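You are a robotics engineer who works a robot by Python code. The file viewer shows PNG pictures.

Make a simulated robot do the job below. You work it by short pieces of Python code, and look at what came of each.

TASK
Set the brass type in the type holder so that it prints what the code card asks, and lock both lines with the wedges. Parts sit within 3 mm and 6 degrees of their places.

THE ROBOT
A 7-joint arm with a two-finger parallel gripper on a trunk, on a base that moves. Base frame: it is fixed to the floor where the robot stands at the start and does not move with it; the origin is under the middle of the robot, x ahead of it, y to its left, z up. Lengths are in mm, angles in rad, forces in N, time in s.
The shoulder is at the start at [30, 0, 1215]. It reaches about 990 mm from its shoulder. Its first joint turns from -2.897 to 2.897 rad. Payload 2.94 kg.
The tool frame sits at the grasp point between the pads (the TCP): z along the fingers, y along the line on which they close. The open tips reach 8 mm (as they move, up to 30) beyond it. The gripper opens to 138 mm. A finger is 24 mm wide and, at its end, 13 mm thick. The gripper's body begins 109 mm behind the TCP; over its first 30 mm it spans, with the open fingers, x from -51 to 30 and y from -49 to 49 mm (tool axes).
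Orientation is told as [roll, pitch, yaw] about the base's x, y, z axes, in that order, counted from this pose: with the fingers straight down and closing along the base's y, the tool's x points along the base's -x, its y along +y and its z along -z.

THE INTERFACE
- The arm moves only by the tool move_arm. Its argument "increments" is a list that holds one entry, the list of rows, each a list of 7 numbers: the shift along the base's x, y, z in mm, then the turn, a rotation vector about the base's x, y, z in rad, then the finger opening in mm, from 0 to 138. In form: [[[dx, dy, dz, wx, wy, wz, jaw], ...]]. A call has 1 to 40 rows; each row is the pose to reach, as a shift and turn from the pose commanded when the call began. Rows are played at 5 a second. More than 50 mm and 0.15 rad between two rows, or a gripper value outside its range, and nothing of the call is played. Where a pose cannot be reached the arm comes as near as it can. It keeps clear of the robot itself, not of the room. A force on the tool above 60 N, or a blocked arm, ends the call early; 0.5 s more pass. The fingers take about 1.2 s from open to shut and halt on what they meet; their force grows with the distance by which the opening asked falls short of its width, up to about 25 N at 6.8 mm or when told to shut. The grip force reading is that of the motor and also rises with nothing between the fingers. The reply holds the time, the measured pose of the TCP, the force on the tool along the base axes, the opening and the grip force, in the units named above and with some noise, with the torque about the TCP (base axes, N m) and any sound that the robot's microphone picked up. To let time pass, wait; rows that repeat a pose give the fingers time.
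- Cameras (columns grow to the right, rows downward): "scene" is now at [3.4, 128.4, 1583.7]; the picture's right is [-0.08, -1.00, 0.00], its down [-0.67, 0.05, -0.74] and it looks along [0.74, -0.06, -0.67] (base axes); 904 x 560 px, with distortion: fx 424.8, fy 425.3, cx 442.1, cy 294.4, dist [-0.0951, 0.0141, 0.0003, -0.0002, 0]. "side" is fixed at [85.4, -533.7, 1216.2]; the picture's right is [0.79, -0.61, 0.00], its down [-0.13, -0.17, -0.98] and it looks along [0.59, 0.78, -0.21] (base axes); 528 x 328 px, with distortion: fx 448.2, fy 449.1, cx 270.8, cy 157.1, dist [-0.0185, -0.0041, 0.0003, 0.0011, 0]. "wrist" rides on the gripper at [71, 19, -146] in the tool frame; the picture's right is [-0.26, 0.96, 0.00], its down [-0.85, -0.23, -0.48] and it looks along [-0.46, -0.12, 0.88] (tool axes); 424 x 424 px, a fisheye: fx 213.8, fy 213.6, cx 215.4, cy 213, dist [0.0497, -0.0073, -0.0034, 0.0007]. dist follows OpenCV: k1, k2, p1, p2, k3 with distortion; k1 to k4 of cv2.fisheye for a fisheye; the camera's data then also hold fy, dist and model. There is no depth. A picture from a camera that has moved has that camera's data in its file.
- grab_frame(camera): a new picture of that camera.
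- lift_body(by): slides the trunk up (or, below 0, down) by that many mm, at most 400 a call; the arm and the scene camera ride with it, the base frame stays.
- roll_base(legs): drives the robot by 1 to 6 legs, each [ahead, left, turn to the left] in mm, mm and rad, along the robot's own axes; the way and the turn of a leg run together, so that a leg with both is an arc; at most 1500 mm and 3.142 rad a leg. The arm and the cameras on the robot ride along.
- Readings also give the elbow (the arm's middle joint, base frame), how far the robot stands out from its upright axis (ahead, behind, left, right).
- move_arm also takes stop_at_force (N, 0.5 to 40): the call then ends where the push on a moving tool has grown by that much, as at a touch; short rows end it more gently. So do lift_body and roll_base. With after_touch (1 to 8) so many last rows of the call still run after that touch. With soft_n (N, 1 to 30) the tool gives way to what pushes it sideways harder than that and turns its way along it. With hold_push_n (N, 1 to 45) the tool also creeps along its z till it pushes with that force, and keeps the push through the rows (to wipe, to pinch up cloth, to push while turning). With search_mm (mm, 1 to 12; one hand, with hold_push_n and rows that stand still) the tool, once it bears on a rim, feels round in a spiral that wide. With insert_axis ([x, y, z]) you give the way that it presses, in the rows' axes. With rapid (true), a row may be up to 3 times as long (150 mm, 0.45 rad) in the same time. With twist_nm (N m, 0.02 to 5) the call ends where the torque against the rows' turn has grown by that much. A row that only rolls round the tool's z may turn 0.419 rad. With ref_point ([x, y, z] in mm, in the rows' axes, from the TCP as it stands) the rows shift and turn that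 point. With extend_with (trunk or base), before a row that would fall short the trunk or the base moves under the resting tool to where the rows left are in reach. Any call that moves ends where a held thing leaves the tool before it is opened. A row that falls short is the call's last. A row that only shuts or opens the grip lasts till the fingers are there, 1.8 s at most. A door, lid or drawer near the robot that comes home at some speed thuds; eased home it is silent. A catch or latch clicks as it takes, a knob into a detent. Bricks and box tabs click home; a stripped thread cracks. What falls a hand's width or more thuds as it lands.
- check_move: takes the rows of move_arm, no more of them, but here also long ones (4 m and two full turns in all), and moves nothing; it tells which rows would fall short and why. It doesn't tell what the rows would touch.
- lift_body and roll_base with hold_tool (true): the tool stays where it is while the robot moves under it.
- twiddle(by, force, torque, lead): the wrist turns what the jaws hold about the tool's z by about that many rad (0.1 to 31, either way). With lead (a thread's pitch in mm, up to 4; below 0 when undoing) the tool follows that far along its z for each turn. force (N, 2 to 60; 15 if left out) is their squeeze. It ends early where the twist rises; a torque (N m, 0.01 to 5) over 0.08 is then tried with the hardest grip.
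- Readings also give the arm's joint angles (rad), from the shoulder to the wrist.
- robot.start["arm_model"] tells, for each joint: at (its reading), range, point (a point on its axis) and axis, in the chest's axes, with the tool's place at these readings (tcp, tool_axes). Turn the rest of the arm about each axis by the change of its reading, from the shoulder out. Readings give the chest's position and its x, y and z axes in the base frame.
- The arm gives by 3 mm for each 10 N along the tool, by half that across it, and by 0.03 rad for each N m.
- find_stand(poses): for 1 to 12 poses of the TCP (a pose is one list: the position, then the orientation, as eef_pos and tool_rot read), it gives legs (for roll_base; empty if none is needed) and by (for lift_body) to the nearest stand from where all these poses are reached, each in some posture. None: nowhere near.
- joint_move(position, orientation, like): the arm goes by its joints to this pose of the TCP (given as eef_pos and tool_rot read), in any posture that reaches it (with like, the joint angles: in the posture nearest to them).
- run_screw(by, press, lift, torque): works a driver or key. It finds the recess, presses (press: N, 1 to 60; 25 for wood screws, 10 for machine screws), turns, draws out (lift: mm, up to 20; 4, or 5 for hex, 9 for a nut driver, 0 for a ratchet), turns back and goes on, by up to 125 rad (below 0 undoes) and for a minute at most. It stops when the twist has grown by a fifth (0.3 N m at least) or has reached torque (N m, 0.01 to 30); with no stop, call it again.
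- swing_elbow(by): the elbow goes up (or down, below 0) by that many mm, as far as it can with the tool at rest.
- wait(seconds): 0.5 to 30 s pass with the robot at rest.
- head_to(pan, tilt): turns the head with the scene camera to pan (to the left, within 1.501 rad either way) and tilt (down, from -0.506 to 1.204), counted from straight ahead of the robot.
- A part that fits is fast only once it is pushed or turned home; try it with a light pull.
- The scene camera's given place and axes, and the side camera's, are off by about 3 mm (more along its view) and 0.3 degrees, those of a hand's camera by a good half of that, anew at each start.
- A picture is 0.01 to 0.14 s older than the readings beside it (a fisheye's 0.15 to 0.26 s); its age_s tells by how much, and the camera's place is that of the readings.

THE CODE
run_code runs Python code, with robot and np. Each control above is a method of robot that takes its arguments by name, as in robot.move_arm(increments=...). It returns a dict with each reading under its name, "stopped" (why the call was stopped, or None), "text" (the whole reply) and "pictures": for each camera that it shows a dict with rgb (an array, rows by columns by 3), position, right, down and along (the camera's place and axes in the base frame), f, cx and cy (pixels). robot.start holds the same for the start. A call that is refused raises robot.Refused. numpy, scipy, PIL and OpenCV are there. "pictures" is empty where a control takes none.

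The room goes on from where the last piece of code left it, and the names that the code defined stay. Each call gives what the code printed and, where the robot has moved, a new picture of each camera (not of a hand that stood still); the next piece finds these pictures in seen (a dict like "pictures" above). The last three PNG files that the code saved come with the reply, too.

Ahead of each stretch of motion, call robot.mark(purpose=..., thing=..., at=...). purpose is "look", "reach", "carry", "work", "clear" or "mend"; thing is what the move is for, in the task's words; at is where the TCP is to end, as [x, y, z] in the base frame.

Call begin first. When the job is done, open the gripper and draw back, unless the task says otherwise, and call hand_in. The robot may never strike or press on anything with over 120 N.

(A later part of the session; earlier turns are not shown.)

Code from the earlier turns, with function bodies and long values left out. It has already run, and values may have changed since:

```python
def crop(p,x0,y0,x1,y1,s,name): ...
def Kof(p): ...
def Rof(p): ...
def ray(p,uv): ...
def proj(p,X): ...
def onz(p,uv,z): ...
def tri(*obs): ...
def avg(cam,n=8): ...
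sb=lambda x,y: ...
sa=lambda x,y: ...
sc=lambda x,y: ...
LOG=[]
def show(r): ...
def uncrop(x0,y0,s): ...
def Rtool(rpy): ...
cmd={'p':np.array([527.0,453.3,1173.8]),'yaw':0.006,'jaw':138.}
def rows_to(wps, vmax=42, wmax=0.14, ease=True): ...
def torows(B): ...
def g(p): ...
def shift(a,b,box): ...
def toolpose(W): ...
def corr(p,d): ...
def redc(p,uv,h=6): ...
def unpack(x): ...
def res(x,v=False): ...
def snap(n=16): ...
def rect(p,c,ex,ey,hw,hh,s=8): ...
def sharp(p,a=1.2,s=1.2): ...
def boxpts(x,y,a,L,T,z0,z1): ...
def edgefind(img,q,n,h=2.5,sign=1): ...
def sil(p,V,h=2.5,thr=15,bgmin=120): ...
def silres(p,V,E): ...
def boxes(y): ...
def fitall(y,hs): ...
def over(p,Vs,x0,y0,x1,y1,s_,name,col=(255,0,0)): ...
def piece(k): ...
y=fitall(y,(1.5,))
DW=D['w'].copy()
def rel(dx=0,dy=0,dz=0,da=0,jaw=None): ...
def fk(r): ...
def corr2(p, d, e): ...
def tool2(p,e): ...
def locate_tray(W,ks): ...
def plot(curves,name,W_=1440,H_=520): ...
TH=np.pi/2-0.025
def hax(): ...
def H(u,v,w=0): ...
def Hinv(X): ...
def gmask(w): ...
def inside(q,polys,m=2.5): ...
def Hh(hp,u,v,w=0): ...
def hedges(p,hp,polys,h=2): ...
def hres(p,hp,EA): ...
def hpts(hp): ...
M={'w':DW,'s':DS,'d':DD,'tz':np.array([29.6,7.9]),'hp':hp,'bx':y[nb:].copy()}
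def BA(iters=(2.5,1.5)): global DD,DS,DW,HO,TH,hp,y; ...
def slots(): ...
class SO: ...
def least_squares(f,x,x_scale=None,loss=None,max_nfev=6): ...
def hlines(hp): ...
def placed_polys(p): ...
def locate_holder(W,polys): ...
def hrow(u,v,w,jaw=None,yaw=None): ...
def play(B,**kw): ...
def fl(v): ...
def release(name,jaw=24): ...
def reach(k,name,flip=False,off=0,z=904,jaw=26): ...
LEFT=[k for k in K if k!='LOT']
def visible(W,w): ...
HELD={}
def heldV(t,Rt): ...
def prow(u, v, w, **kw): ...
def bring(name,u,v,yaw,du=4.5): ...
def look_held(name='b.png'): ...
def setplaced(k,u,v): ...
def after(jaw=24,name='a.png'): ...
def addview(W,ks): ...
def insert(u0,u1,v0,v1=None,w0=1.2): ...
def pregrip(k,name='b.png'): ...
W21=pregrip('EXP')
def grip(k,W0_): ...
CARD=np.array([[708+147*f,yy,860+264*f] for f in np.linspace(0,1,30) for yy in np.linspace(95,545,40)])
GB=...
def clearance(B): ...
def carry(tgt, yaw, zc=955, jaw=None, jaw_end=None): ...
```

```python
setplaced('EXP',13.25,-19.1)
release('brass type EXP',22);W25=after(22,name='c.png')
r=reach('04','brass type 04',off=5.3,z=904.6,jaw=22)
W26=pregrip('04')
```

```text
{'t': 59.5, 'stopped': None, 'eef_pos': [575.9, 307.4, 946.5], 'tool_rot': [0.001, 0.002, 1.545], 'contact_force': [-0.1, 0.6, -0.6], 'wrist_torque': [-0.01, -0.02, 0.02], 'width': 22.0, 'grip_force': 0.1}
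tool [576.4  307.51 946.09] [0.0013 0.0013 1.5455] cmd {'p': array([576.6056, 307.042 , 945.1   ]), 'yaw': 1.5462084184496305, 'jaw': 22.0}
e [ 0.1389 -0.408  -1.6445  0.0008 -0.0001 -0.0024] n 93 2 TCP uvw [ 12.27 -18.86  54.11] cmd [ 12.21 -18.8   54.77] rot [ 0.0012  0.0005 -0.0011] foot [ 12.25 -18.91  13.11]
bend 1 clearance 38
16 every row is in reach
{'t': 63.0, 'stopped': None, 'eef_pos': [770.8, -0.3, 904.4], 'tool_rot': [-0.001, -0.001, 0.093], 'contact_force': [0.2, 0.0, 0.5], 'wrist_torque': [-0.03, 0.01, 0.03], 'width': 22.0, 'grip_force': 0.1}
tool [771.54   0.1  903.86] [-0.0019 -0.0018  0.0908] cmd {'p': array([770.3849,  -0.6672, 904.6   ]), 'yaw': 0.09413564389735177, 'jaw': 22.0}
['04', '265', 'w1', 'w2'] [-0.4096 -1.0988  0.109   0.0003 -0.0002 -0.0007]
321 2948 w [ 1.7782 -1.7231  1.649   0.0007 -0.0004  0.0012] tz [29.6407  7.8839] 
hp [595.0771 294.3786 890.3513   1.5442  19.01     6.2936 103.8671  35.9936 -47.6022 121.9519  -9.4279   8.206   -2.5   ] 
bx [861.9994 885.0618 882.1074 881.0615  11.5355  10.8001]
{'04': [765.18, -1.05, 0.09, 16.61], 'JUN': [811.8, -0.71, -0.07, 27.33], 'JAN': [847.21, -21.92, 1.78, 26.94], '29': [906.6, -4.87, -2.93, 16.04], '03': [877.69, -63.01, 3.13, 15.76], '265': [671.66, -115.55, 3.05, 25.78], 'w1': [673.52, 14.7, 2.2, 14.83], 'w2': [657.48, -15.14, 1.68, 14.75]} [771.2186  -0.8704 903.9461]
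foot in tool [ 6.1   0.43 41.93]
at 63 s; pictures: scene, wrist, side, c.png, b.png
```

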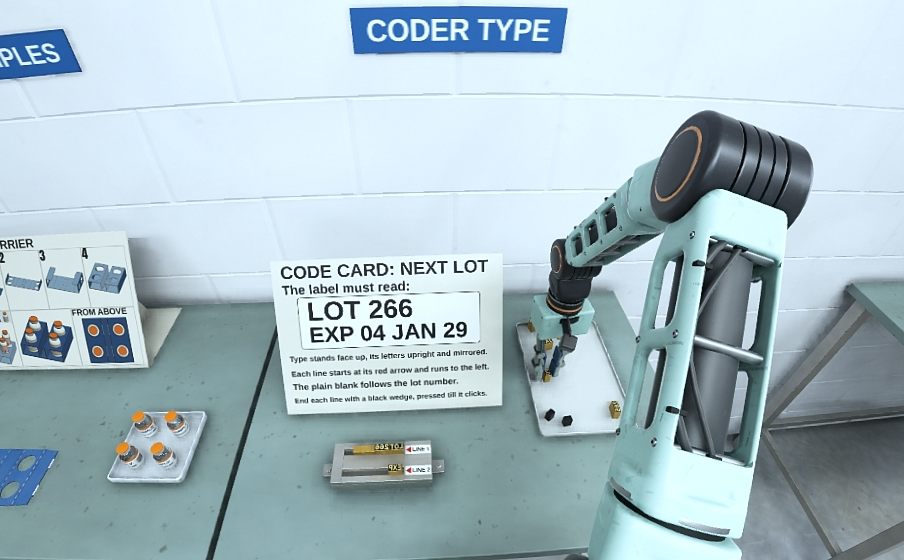

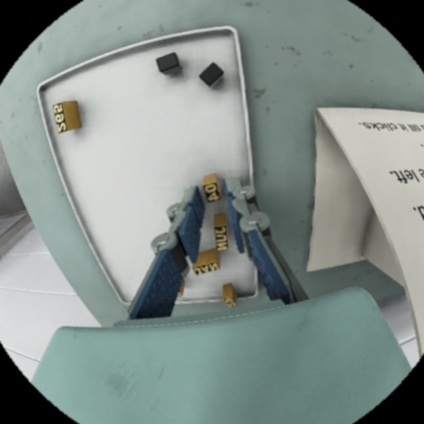

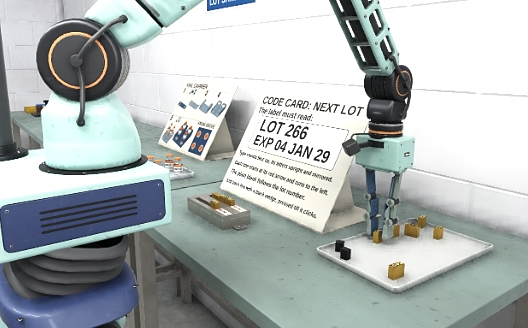

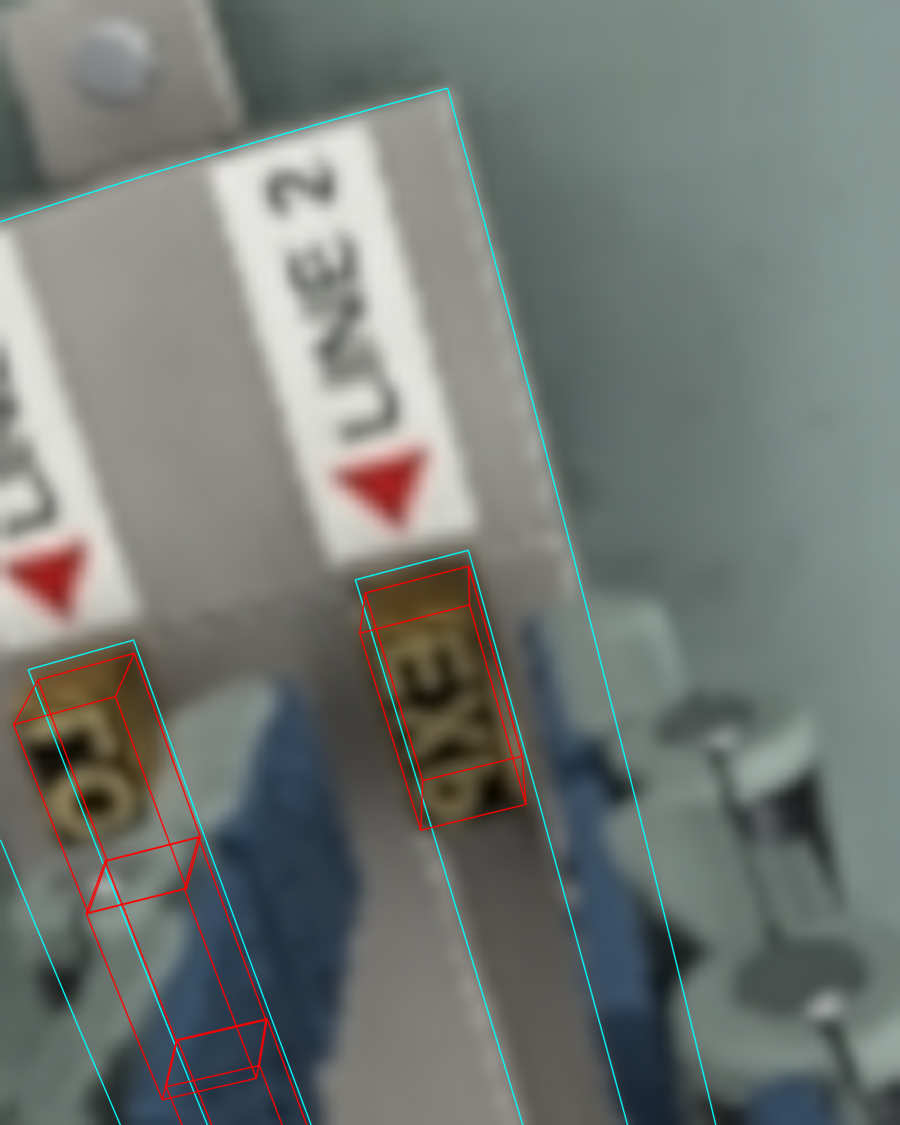

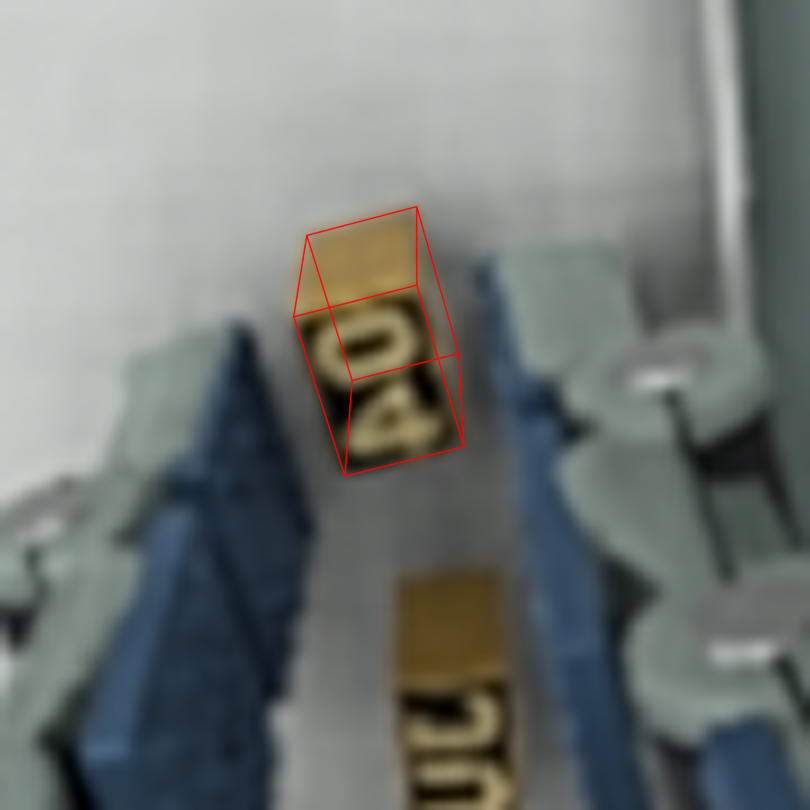

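```python
W27=grip('04',W26)
W28=bring('brass type 04',34.0,-18.8,TH+.002)
```

```text
{'t': 63.8, 'stopped': None, 'eef_pos': [770.7, -0.5, 904.3], 'tool_rot': [-0.001, -0.001, 0.093], 'contact_force': [0.3, -0.4, -0.1], 'wrist_torque': [0.01, 0.0, -0.05], 'width': 12.0, 'grip_force': 24.4}
EXTRA ['mean force: [-0.02, 0.01, 0.13]']
tool [771.42  -0.04 903.76] [-0.0021 -0.0016  0.0908] cmd {'p': array([770.3849,  -0.6672, 904.6   ]), 'yaw': 0.09413564389735177, 'jaw': 0.0}
bend 0.75 clearance 35
17 every row is in reach
{'t': 67.5, 'stopped': None, 'eef_pos': [577.3, 334.8, 934.5], 'tool_rot': [-0.004, 0.003, 1.54], 'contact_force': [0.3, -0.9, -0.2], 'wrist_torque': [0.03, -0.04, 0.0], 'width': 12.0, 'grip_force': 24.6}
tool [576.53 335.48 933.41] [-0.0029  0.0034  1.5409] cmd {'p': array([577.3754, 335.9674, 934.4861]), 'yaw': 1.5462332919784412, 'jaw': 0.0}
e [ 1.6178 -0.8249  0.2656 -0.0004 -0.0003  0.0002] n 83 2 TCP uvw [ 39.81 -17.99  43.33] cmd [ 41.1  -18.8   44.13] rot [-0.0032  0.0038 -0.0031] foot [ 39.65 -17.86   2.33]
piece foot [ 33.54 -17.88   1.42]
at 68 s; pictures: scene, wrist, side, a.png, b.png
```

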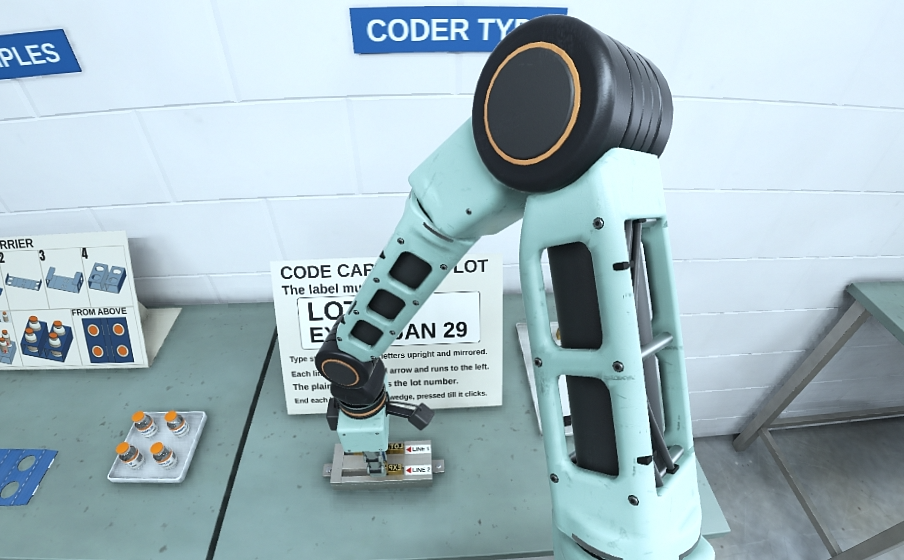

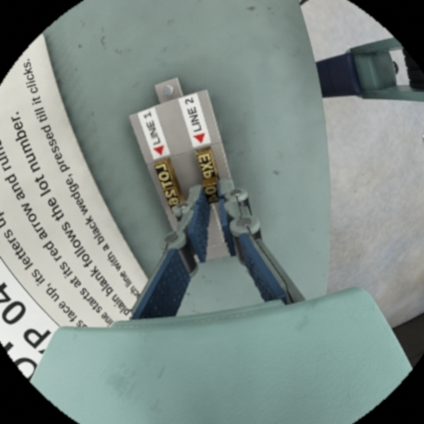

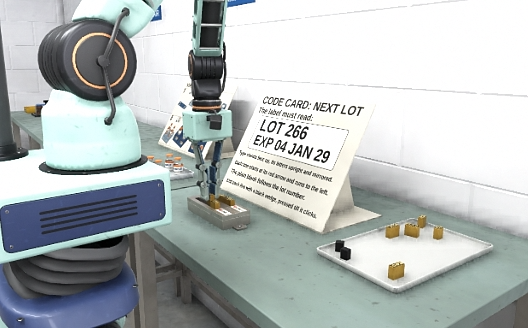

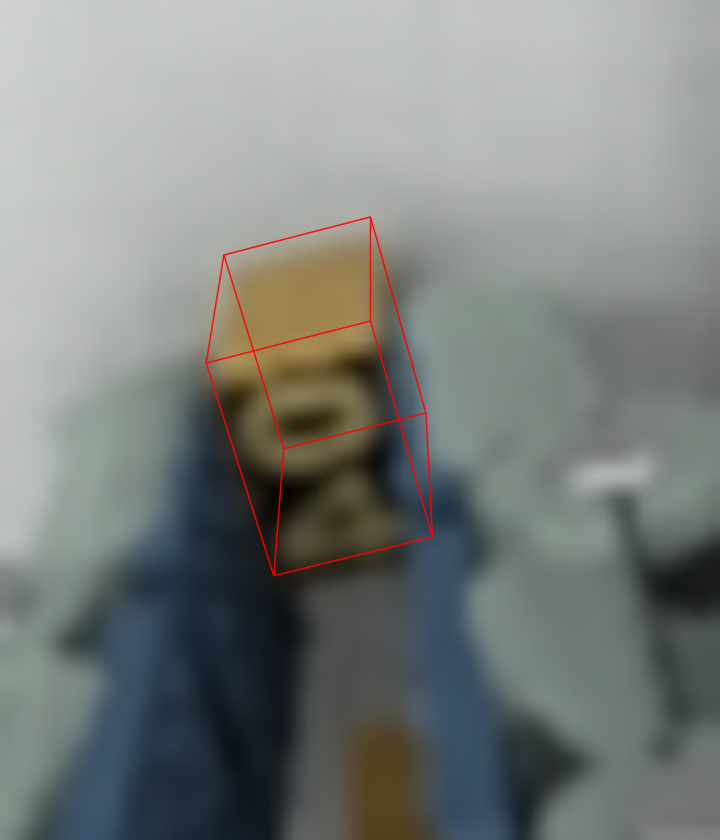

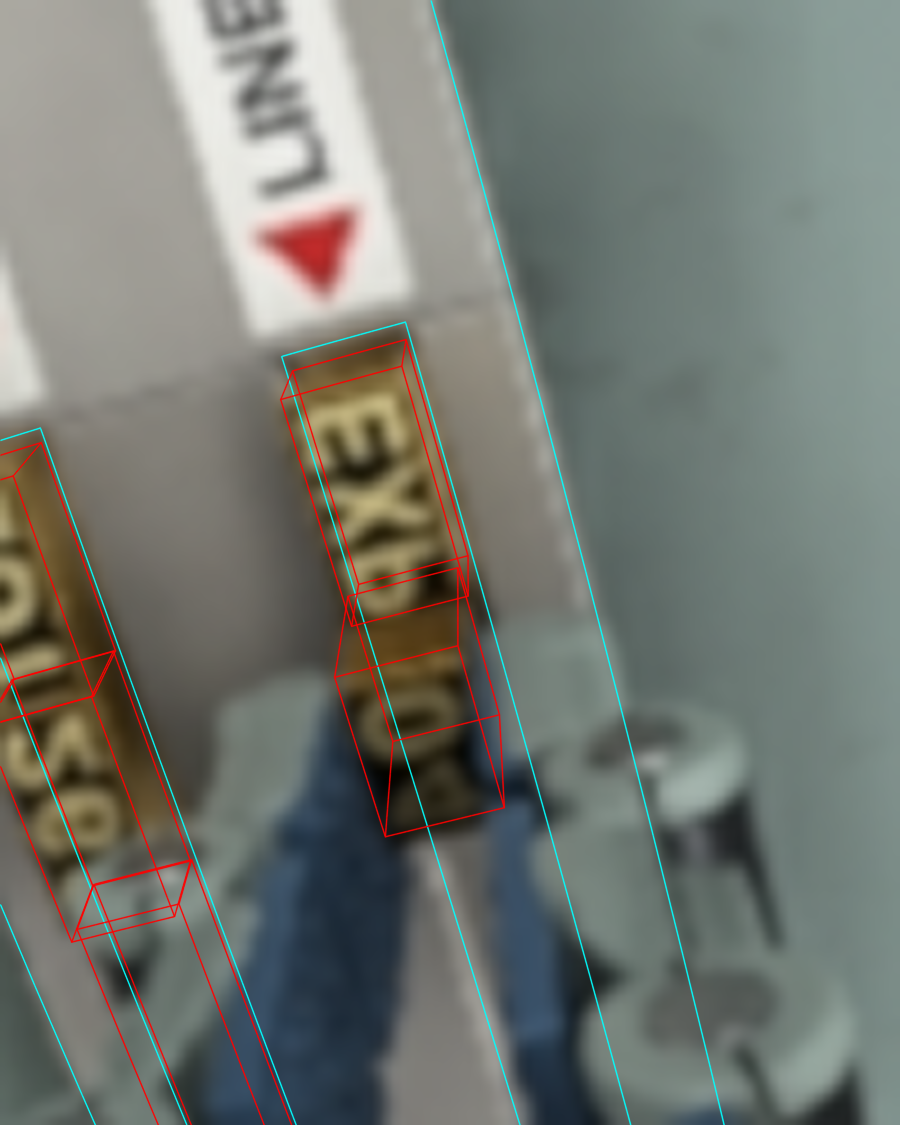

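```python
HELD['c'][0]=4.7
W29=insert(36.0,33.8,-19.55,-19.2,w0=1.6)
```

```text
{'t': 69.7, 'stopped': "stopped in row 8: the force on the tool changed by as much as was asked; the commanded pose now lies on the row's line, as far along as the tool got", 'eef_pos': [575.9, 331.0, 923.1], 'tool_rot': [-0.007, 0.0, 1.543], 'contact_force': [2.4, -0.4, -1.4], 'wrist_torque': [-0.04, -0.11, 0.0], 'width': 12.0, 'grip_force': 25.4}
tool [576.67 333.33 921.62] [-0.0078  0.0033  1.5433] cmd {'p': array([576.9064, 333.3749, 923.1   ]), 'yaw': 1.5462332919784412, 'jaw': 0.0}
e [ 0.0766 -0.7581  0.4327 -0.0002 -0.0004 -0.0002] n 81 2 TCP uvw [ 37.7  -19.33  31.7 ] cmd [ 38.5  -19.2   32.75] rot [-0.0081  0.0035 -0.0011] foot [ 37.55 -19.    -9.3 ]
piece foot [ 32.85 -19.   -10.21]
at 70 s; pictures: scene, wrist, side, b.png
```

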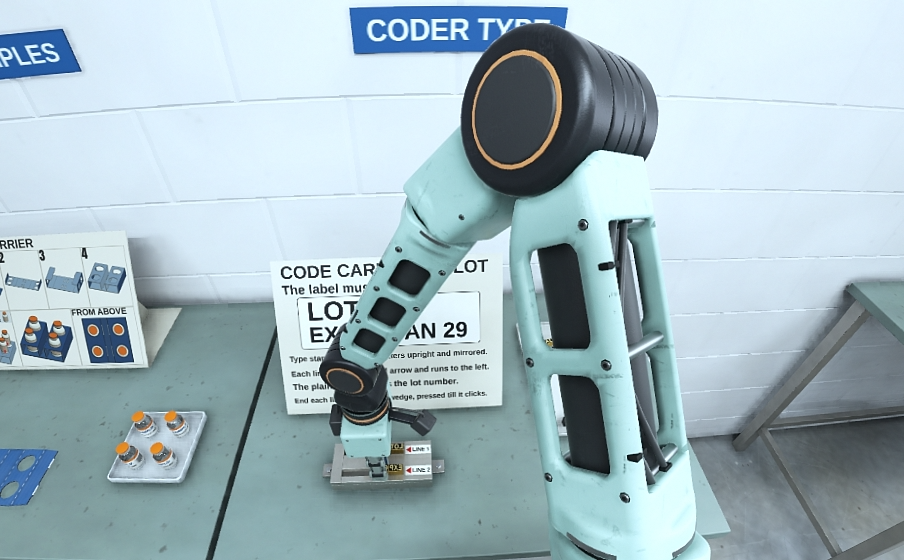

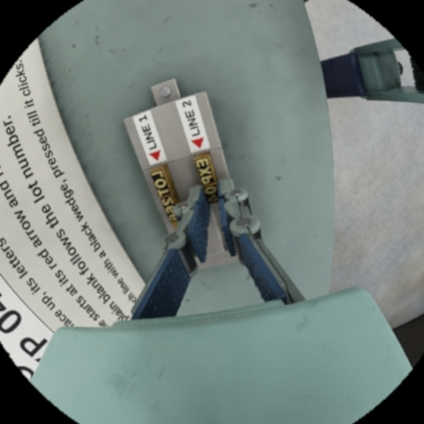

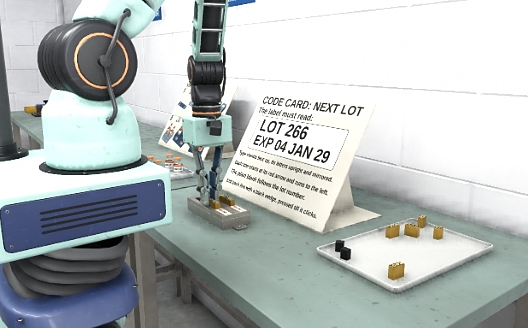

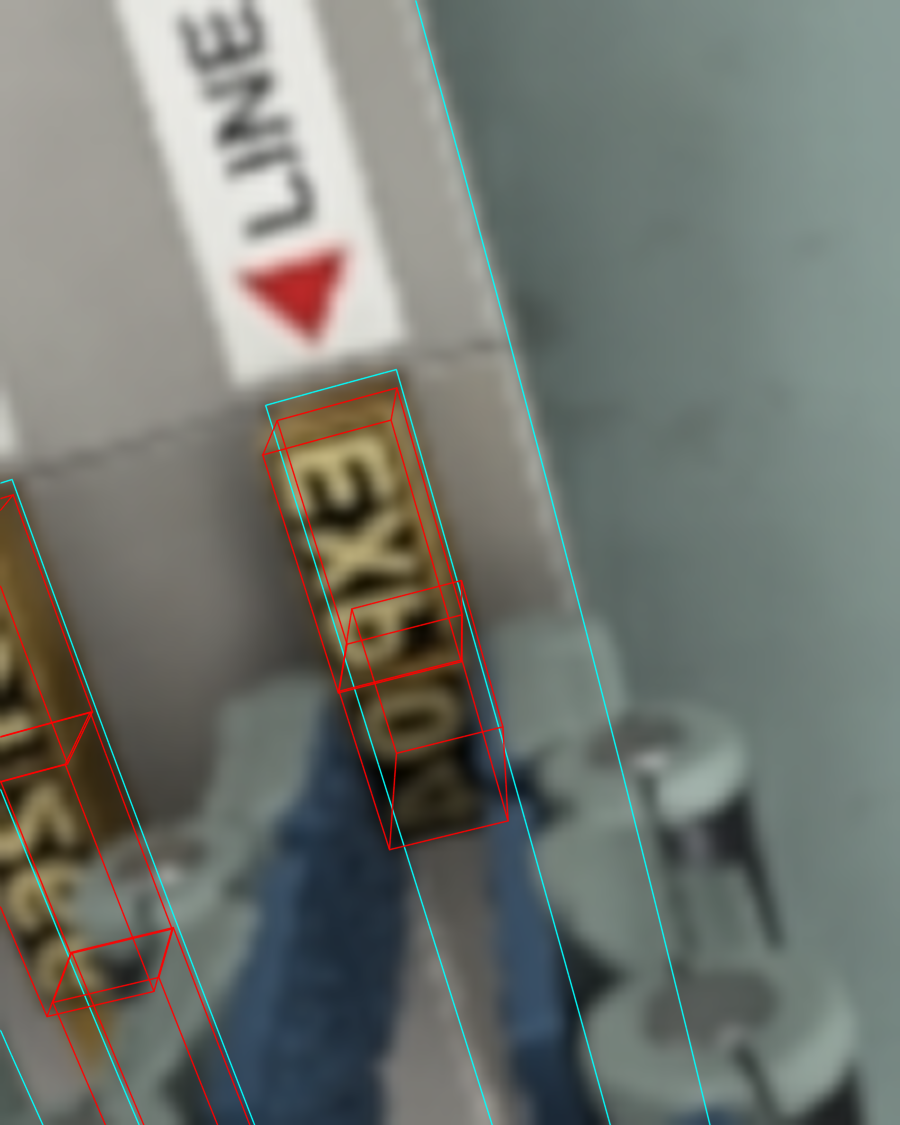

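```python
setplaced('04',32.85,-19.1);setplaced('EXP',13.0,-19.1)
release('brass type 04',22);W30=after(22,name='c.png')
r=reach('JAN','brass type JAN',off=.3,z=904.8,jaw=22)
W31=pregrip('JAN')
```

```text
{'t': 71.0, 'stopped': None, 'eef_pos': [574.0, 332.1, 944.3], 'tool_rot': [0.0, 0.001, 1.545], 'contact_force': [-0.4, -0.6, 0.5], 'wrist_torque': [0.02, 0.01, 0.01], 'width': 22.1, 'grip_force': 0.1}
tool [575.07 333.28 945.28] [-0.0012  0.0005  1.5441] cmd {'p': array([576.9064, 333.3749, 945.1   ]), 'yaw': 1.5462332919784412, 'jaw': 22.0}
e [ 0.0738 -1.3393 -1.6511  0.001   0.0002 -0.0054] n 97 2 TCP uvw [ 37.02 -20.93  53.28] cmd [ 38.5  -19.2   54.75] rot [-0.0009 -0.0004 -0.0056] foot [ 37.03 -20.89  12.28]
bend 1.25 clearance 52
18 every row is in reach
{'t': 74.8, 'stopped': None, 'eef_pos': [846.4, -21.2, 904.9], 'tool_rot': [-0.001, -0.002, 1.774], 'contact_force': [0.6, 0.6, -0.3], 'wrist_torque': [0.0, -0.01, 0.0], 'width': 22.1, 'grip_force': 0.1}
tool [846.65 -20.75 903.57] [-0.0025 -0.0003  1.774 ] cmd {'p': array([847.1523, -21.6215, 904.8   ]), 'yaw': 1.7764598720792488, 'jaw': 22.0}
['03', 'w1', 'w2', 'JAN'] [-0.3357 -1.5603  0.6937  0.0012 -0.0003  0.0001]
338 3029 w [ 1.8362 -1.8225  1.5607  0.0012 -0.0003  0.0014] tz [29.6401  7.8841] 
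hp [595.0868 294.3947 890.4145   1.5443  19.0086   6.2931 103.8608  35.9908 -47.6023 121.9409  -9.4282   8.2052  -2.5   ] 
bx [861.9657 885.0514 882.0863 881.068   11.5324  10.7722]
{'JUN': [811.86, -0.58, -0.07, 27.33], 'JAN': [847.26, -21.8, 1.78, 26.98], '29': [906.62, -4.73, -2.93, 16.07], '03': [877.71, -62.83, 3.14, 15.81], '265': [671.71, -115.42, 3.05, 25.78], 'w1': [673.58, 14.82, 2.2, 14.8], 'w2': [657.53, -15.04, 1.68, 14.71]} [846.3698 -22.0903 904.1247]
foot in tool [-0.05 -0.81 42.16]
at 75 s; pictures: scene, wrist, side, c.png, b.png
```

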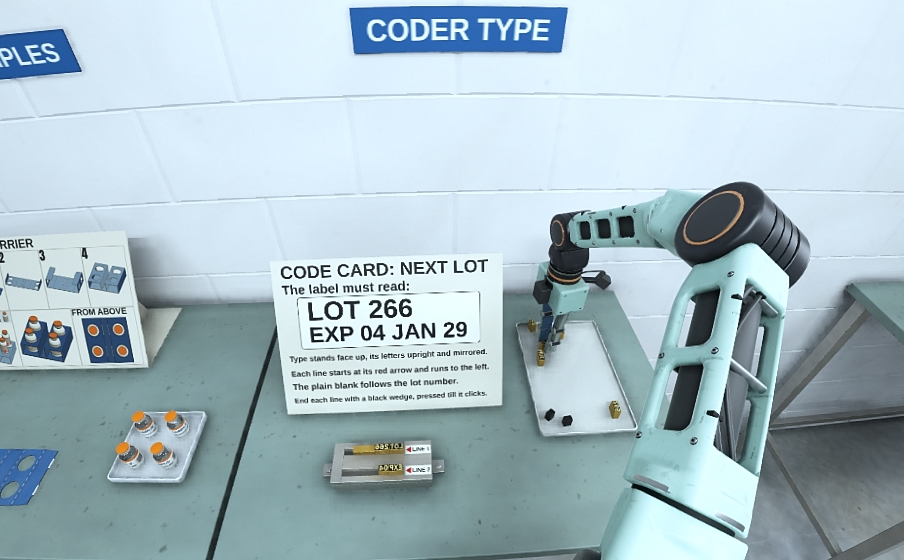

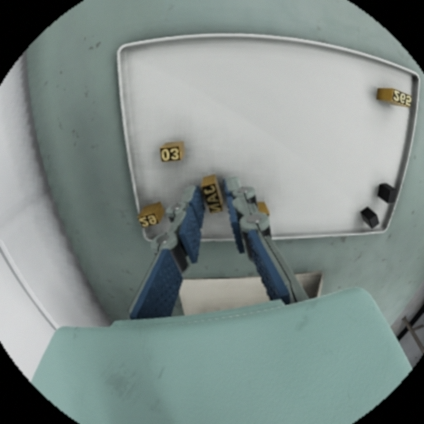

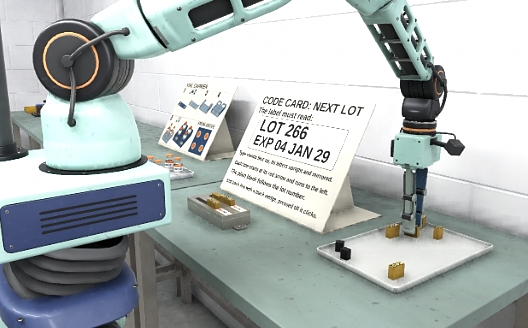

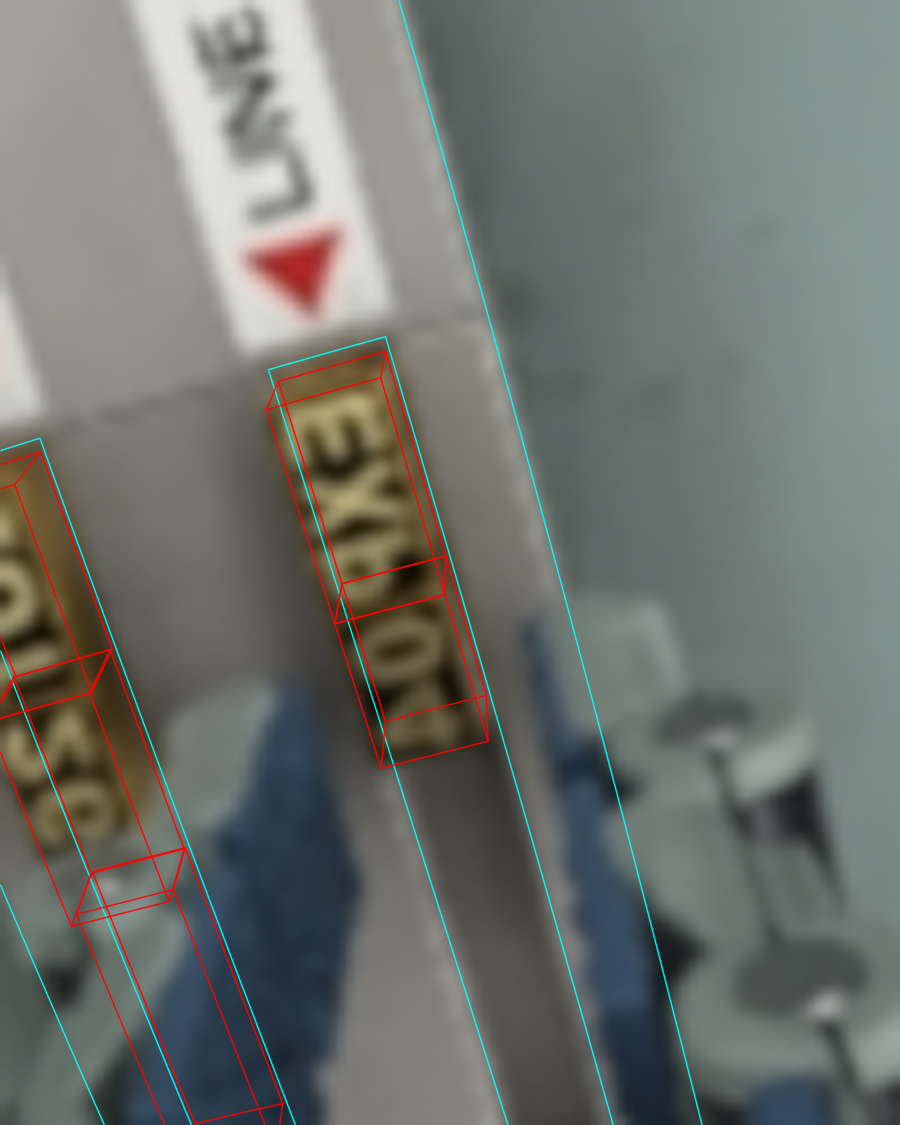

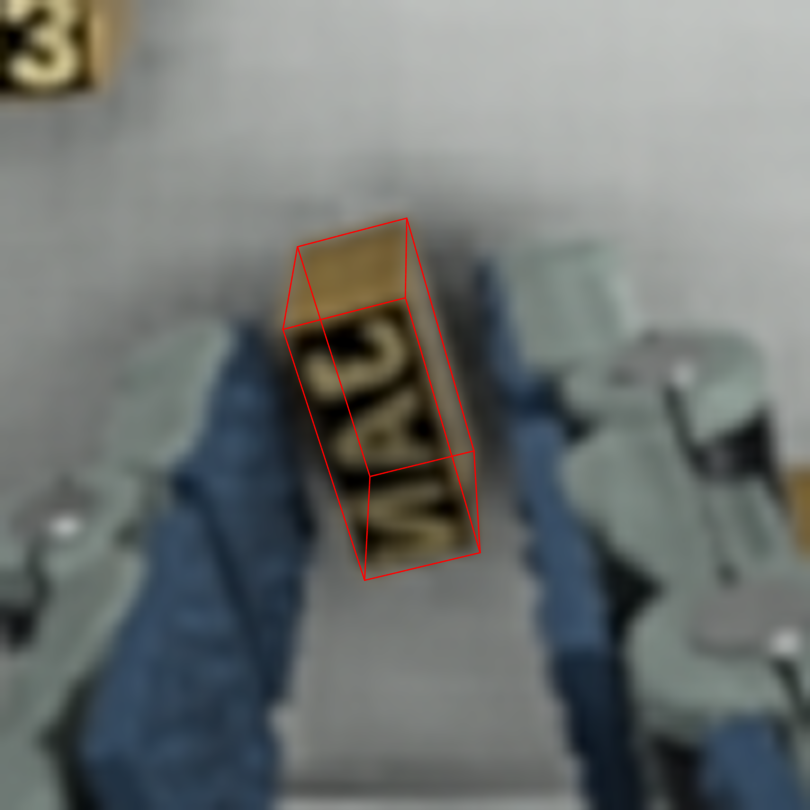

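```python
W32=grip('JAN',W31)
W33=bring('brass type JAN',56.2,-19.0,TH+.002)
```

```text
{'t': 75.6, 'stopped': None, 'eef_pos': [846.4, -21.2, 905.3], 'tool_rot': [-0.003, -0.002, 1.774], 'contact_force': [-0.1, -0.1, -0.5], 'wrist_torque': [-0.01, -0.03, 0.0], 'width': 11.8, 'grip_force': 25.1}
EXTRA ['mean force: [-0.16, 0.35, 0.28]']
tool [846.56 -20.69 903.95] [-0.0026 -0.      1.7741] cmd {'p': array([847.1523, -21.6215, 904.8   ]), 'yaw': 1.7764598720792488, 'jaw': 0.0}
bend 1.25 clearance 55
20 every row is in reach
{'t': 79.9, 'stopped': None, 'eef_pos': [577.0, 350.4, 934.6], 'tool_rot': [0.001, -0.002, 1.545], 'contact_force': [-0.2, 0.2, -0.1], 'wrist_torque': [0.0, 0.0, 0.01], 'width': 11.8, 'grip_force': 24.3}
tool [576.16 349.33 934.33] [-0.0001  0.001   1.5448] cmd {'p': array([577.606 , 352.0228, 934.776 ]), 'yaw': 1.5463242003853632, 'jaw': 0.0}
e [ 0.3123  0.1623  1.0485 -0.0004 -0.0004 -0.0006] n 89 2 TCP uvw [ 54.58 -20.07  44.96] cmd [ 57.15 -19.    44.36] rot [-0.0005  0.0013 -0.0001] foot [ 54.53 -20.04   3.96]
piece foot [ 54.58 -20.04   2.8 ]
at 80 s; pictures: scene, wrist, side, a.png, b.png
```

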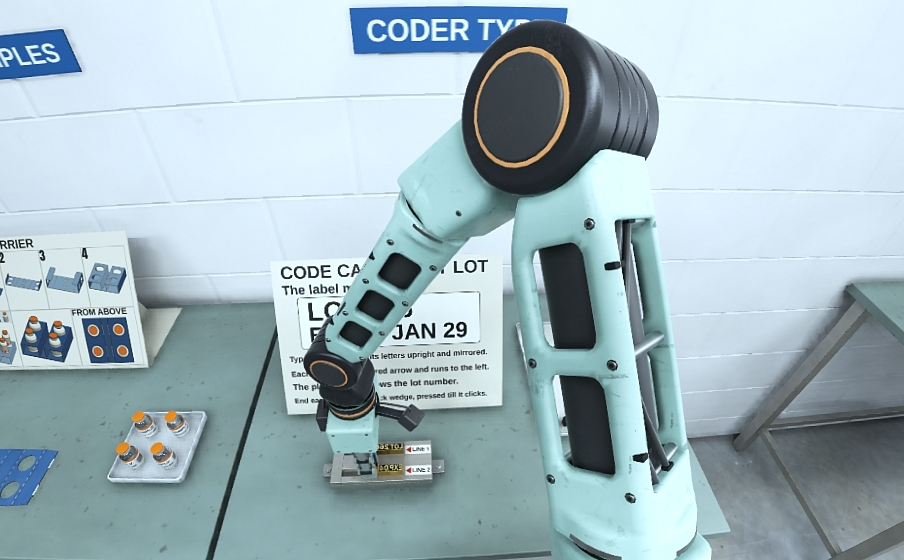

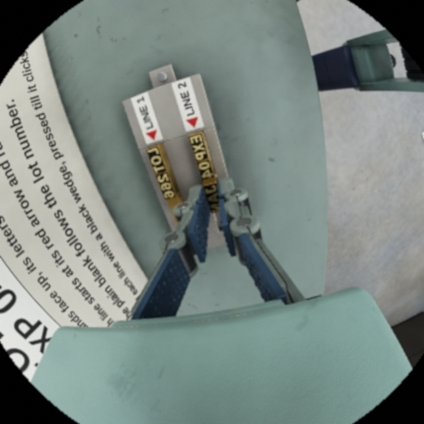

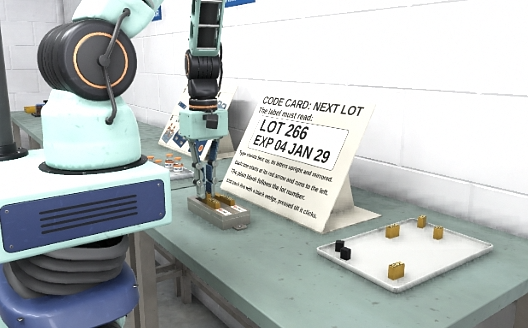

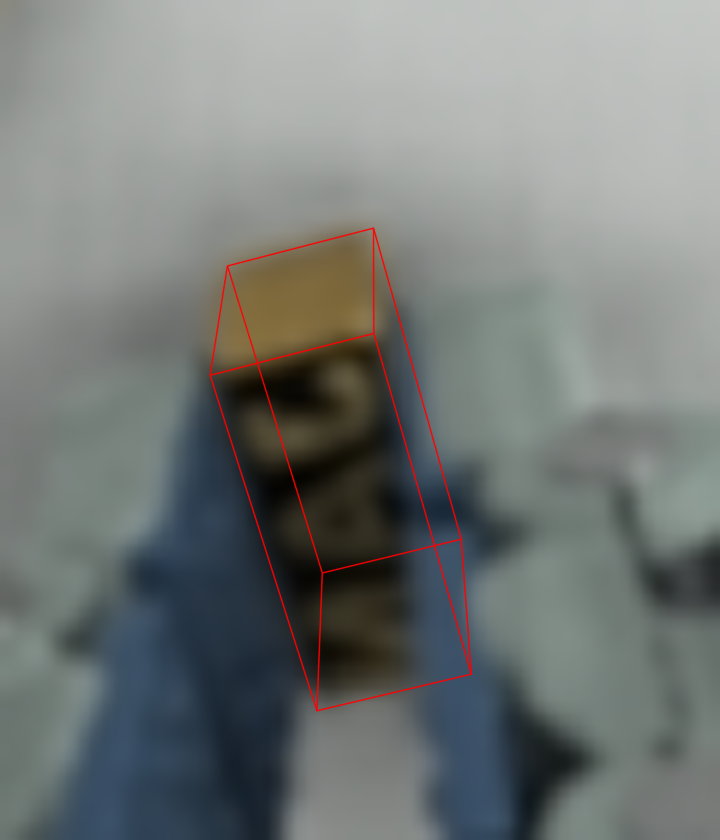

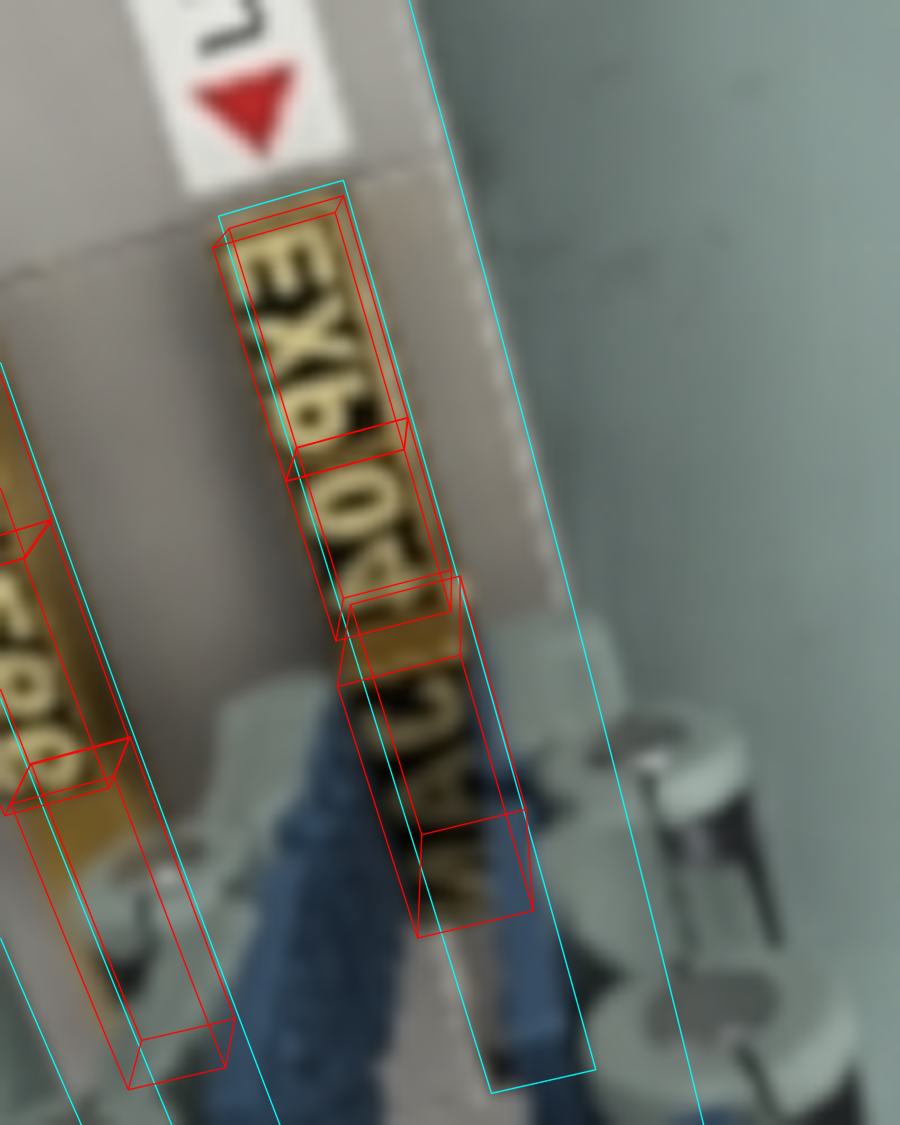

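```python
W34=insert(58.7,57.8,-18.15,-18.2,w0=1.3)
```

```text
{'t': 82.3, 'stopped': "stopped in row 9: the force on the tool changed by as much as was asked; the commanded pose now lies on the row's line, as far along as the tool got", 'eef_pos': [576.9, 351.5, 922.8], 'tool_rot': [-0.001, -0.002, 1.545], 'contact_force': [0.2, 0.1, 0.5], 'wrist_torque': [0.01, -0.02, 0.02], 'width': 11.8, 'grip_force': 25.5}
tool [577.79 351.93 923.98] [-0.0015 -0.0007  1.5473] cmd {'p': array([578.4216, 352.6014, 922.8   ]), 'yaw': 1.5463242003853632, 'jaw': 0.0}
e [-0.1927 -0.518  -1.1061 -0.     -0.     -0.001 ] n 89 2 TCP uvw [ 56.53 -18.99  32.46] cmd [ 57.75 -18.2   32.39] rot [-0.0015 -0.0007  0.0019] foot [ 56.56 -18.93  -8.54]
piece foot [ 56.62 -18.93  -9.7 ]
at 82 s; pictures: scene, wrist, side, b.png
```

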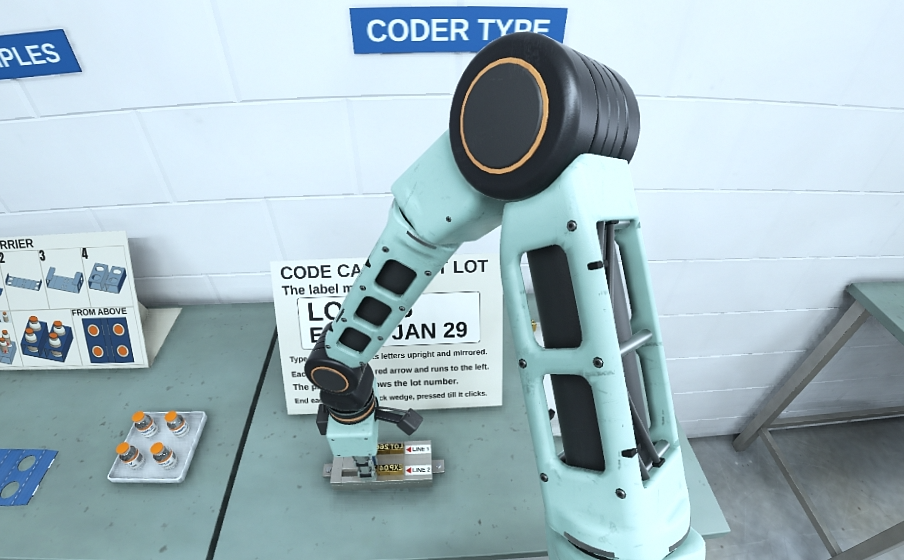

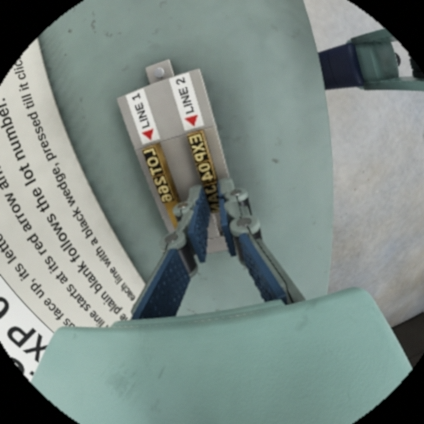

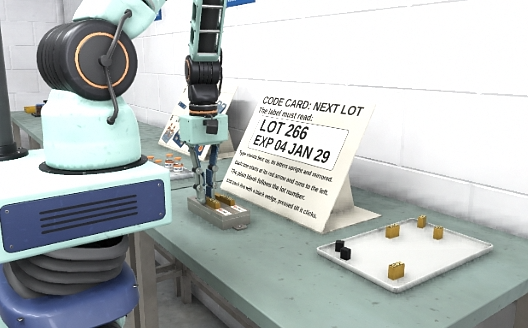

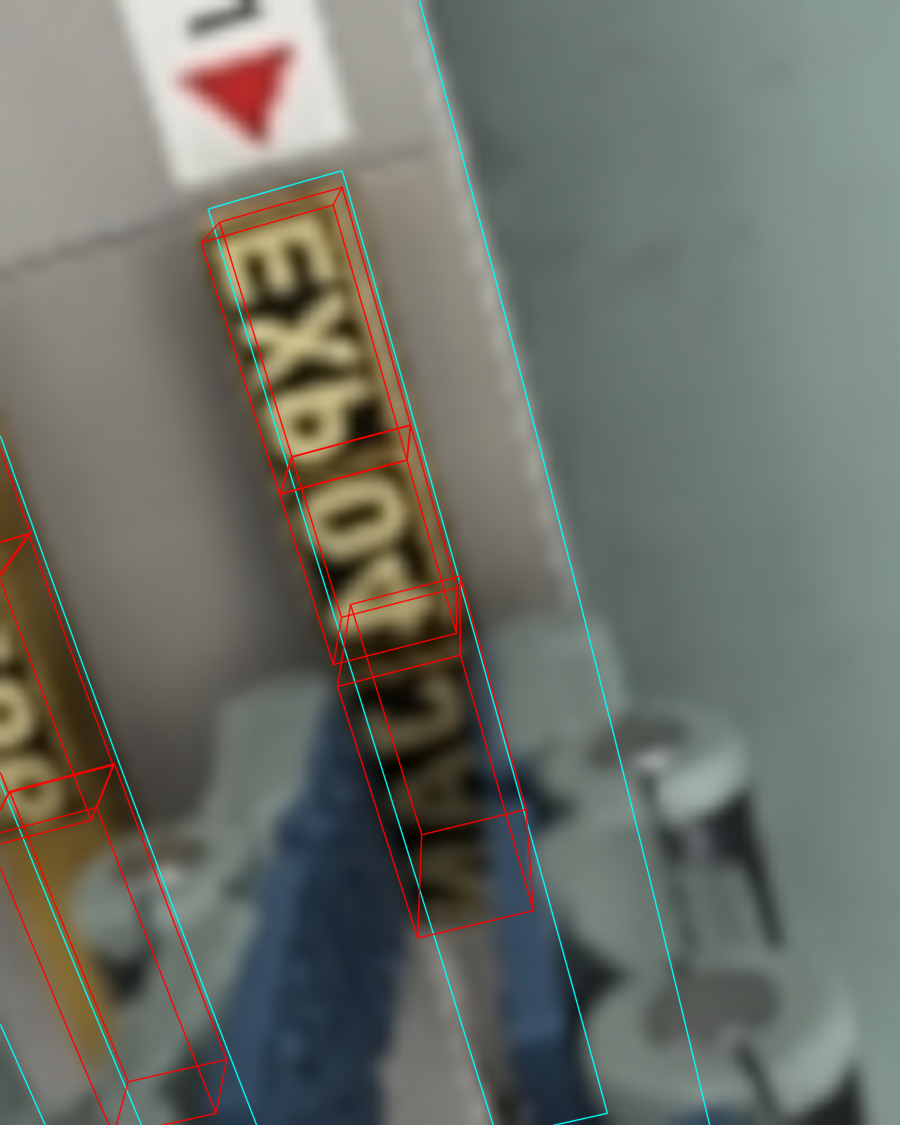

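```python
play([rel(dy=-1.2)]);W35=look_held('a.png')
cmd['p']+=[-.7,-.9,0]
setplaced('JAN',HELD['foot'][0],-19.0)
release('brass type JAN',22);W36=after(22,name='c.png')
r=reach('29','brass type 29',flip=True,off=4.6,z=904.6,jaw=22)
W37=pregrip('29')
```

```text
{'t': 82.8, 'stopped': None, 'eef_pos': [577.9, 351.3, 923.2], 'tool_rot': [0.001, -0.002, 1.545], 'contact_force': [0.7, -0.7, -0.1], 'wrist_torque': [-0.04, 0.01, -0.02], 'width': 11.8, 'grip_force': 25.0}
tool [578.44 351.48 922.31] [-0.001  -0.0013  1.5457] cmd {'p': array([578.4216, 351.4014, 922.8   ]), 'yaw': 1.5463242003853632, 'jaw': 0.0}
e [-0.789  -0.4511  0.4359 -0.0008 -0.0001 -0.0002] n 89 2 TCP uvw [ 56.15 -18.93  32.34] cmd [ 56.55 -18.17  32.39] rot [-0.0012 -0.0006  0.0012] foot [ 56.18 -18.88  -8.66]
piece foot [ 56.23 -18.88  -9.83]
{'t': 84.1, 'stopped': None, 'eef_pos': [575.6, 351.5, 946.8], 'tool_rot': [-0.001, -0.002, 1.545], 'contact_force': [0.2, -1.0, -0.5], 'wrist_torque': [0.01, 0.0, -0.02], 'width': 22.4, 'grip_force': 0.0}
tool [576.03 351.74 945.19] [-0.0017 -0.0008  1.5473] cmd {'p': array([577.7216, 350.5014, 944.8   ]), 'yaw': 1.5463242003853632, 'jaw': 22.0}
e [ 1.0086 -1.2552  0.6816 -0.0003 -0.0003 -0.003 ] n 99 2 TCP uvw [ 55.6  -19.53  55.46] cmd [ 55.63 -18.84  54.39] rot [-0.002  -0.0005  0.    ] foot [ 55.62 -19.45  14.46]
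bend 1.25 clearance 33
20 every row is in reach
{'t': 88.4, 'stopped': None, 'eef_pos': [903.4, -7.2, 905.1], 'tool_rot': [0.003, 0.003, 0.211], 'contact_force': [0.2, -0.3, -0.5], 'wrist_torque': [0.0, 0.02, 0.01], 'width': 22.4, 'grip_force': 0.1}
tool [901.82  -6.44 904.67] [0.0023 0.004  0.212 ] cmd {'p': array([902.1244,  -5.7044, 904.6   ]), 'yaw': 0.21396354698820597, 'jaw': 22.0}
['JUN', '03', '29'] [ 0.7838  0.1679  0.3401  0.002  -0.0006  0.0026]
349 3105 w [ 1.832  -1.8816  1.6002  0.0016 -0.0003  0.0013] tz [29.6337  7.8909] 
hp [595.1013 294.3639 890.4392   1.5442  19.0026   6.2914 103.8331  35.9796 -47.592  121.9051  -9.4279   8.2023  -2.5   ] 
bx [861.9741 885.0655 882.1149 881.0689  11.5127  10.7665]
{'JUN': [811.78, -0.59, -0.07, 27.34], '29': [906.41, -4.73, -2.92, 16.38], '03': [877.55, -62.91, 3.14, 15.8], '265': [671.64, -115.39, 3.05, 25.76], 'w1': [673.53, 14.79, 2.2, 14.79], 'w2': [657.48, -15.05, 1.68, 14.7]} [902.4734  -6.355  904.8977]
foot in tool [-4.34  0.62 42.91]
at 88 s; pictures: scene, wrist, side, a.png, c.png, b.png
```

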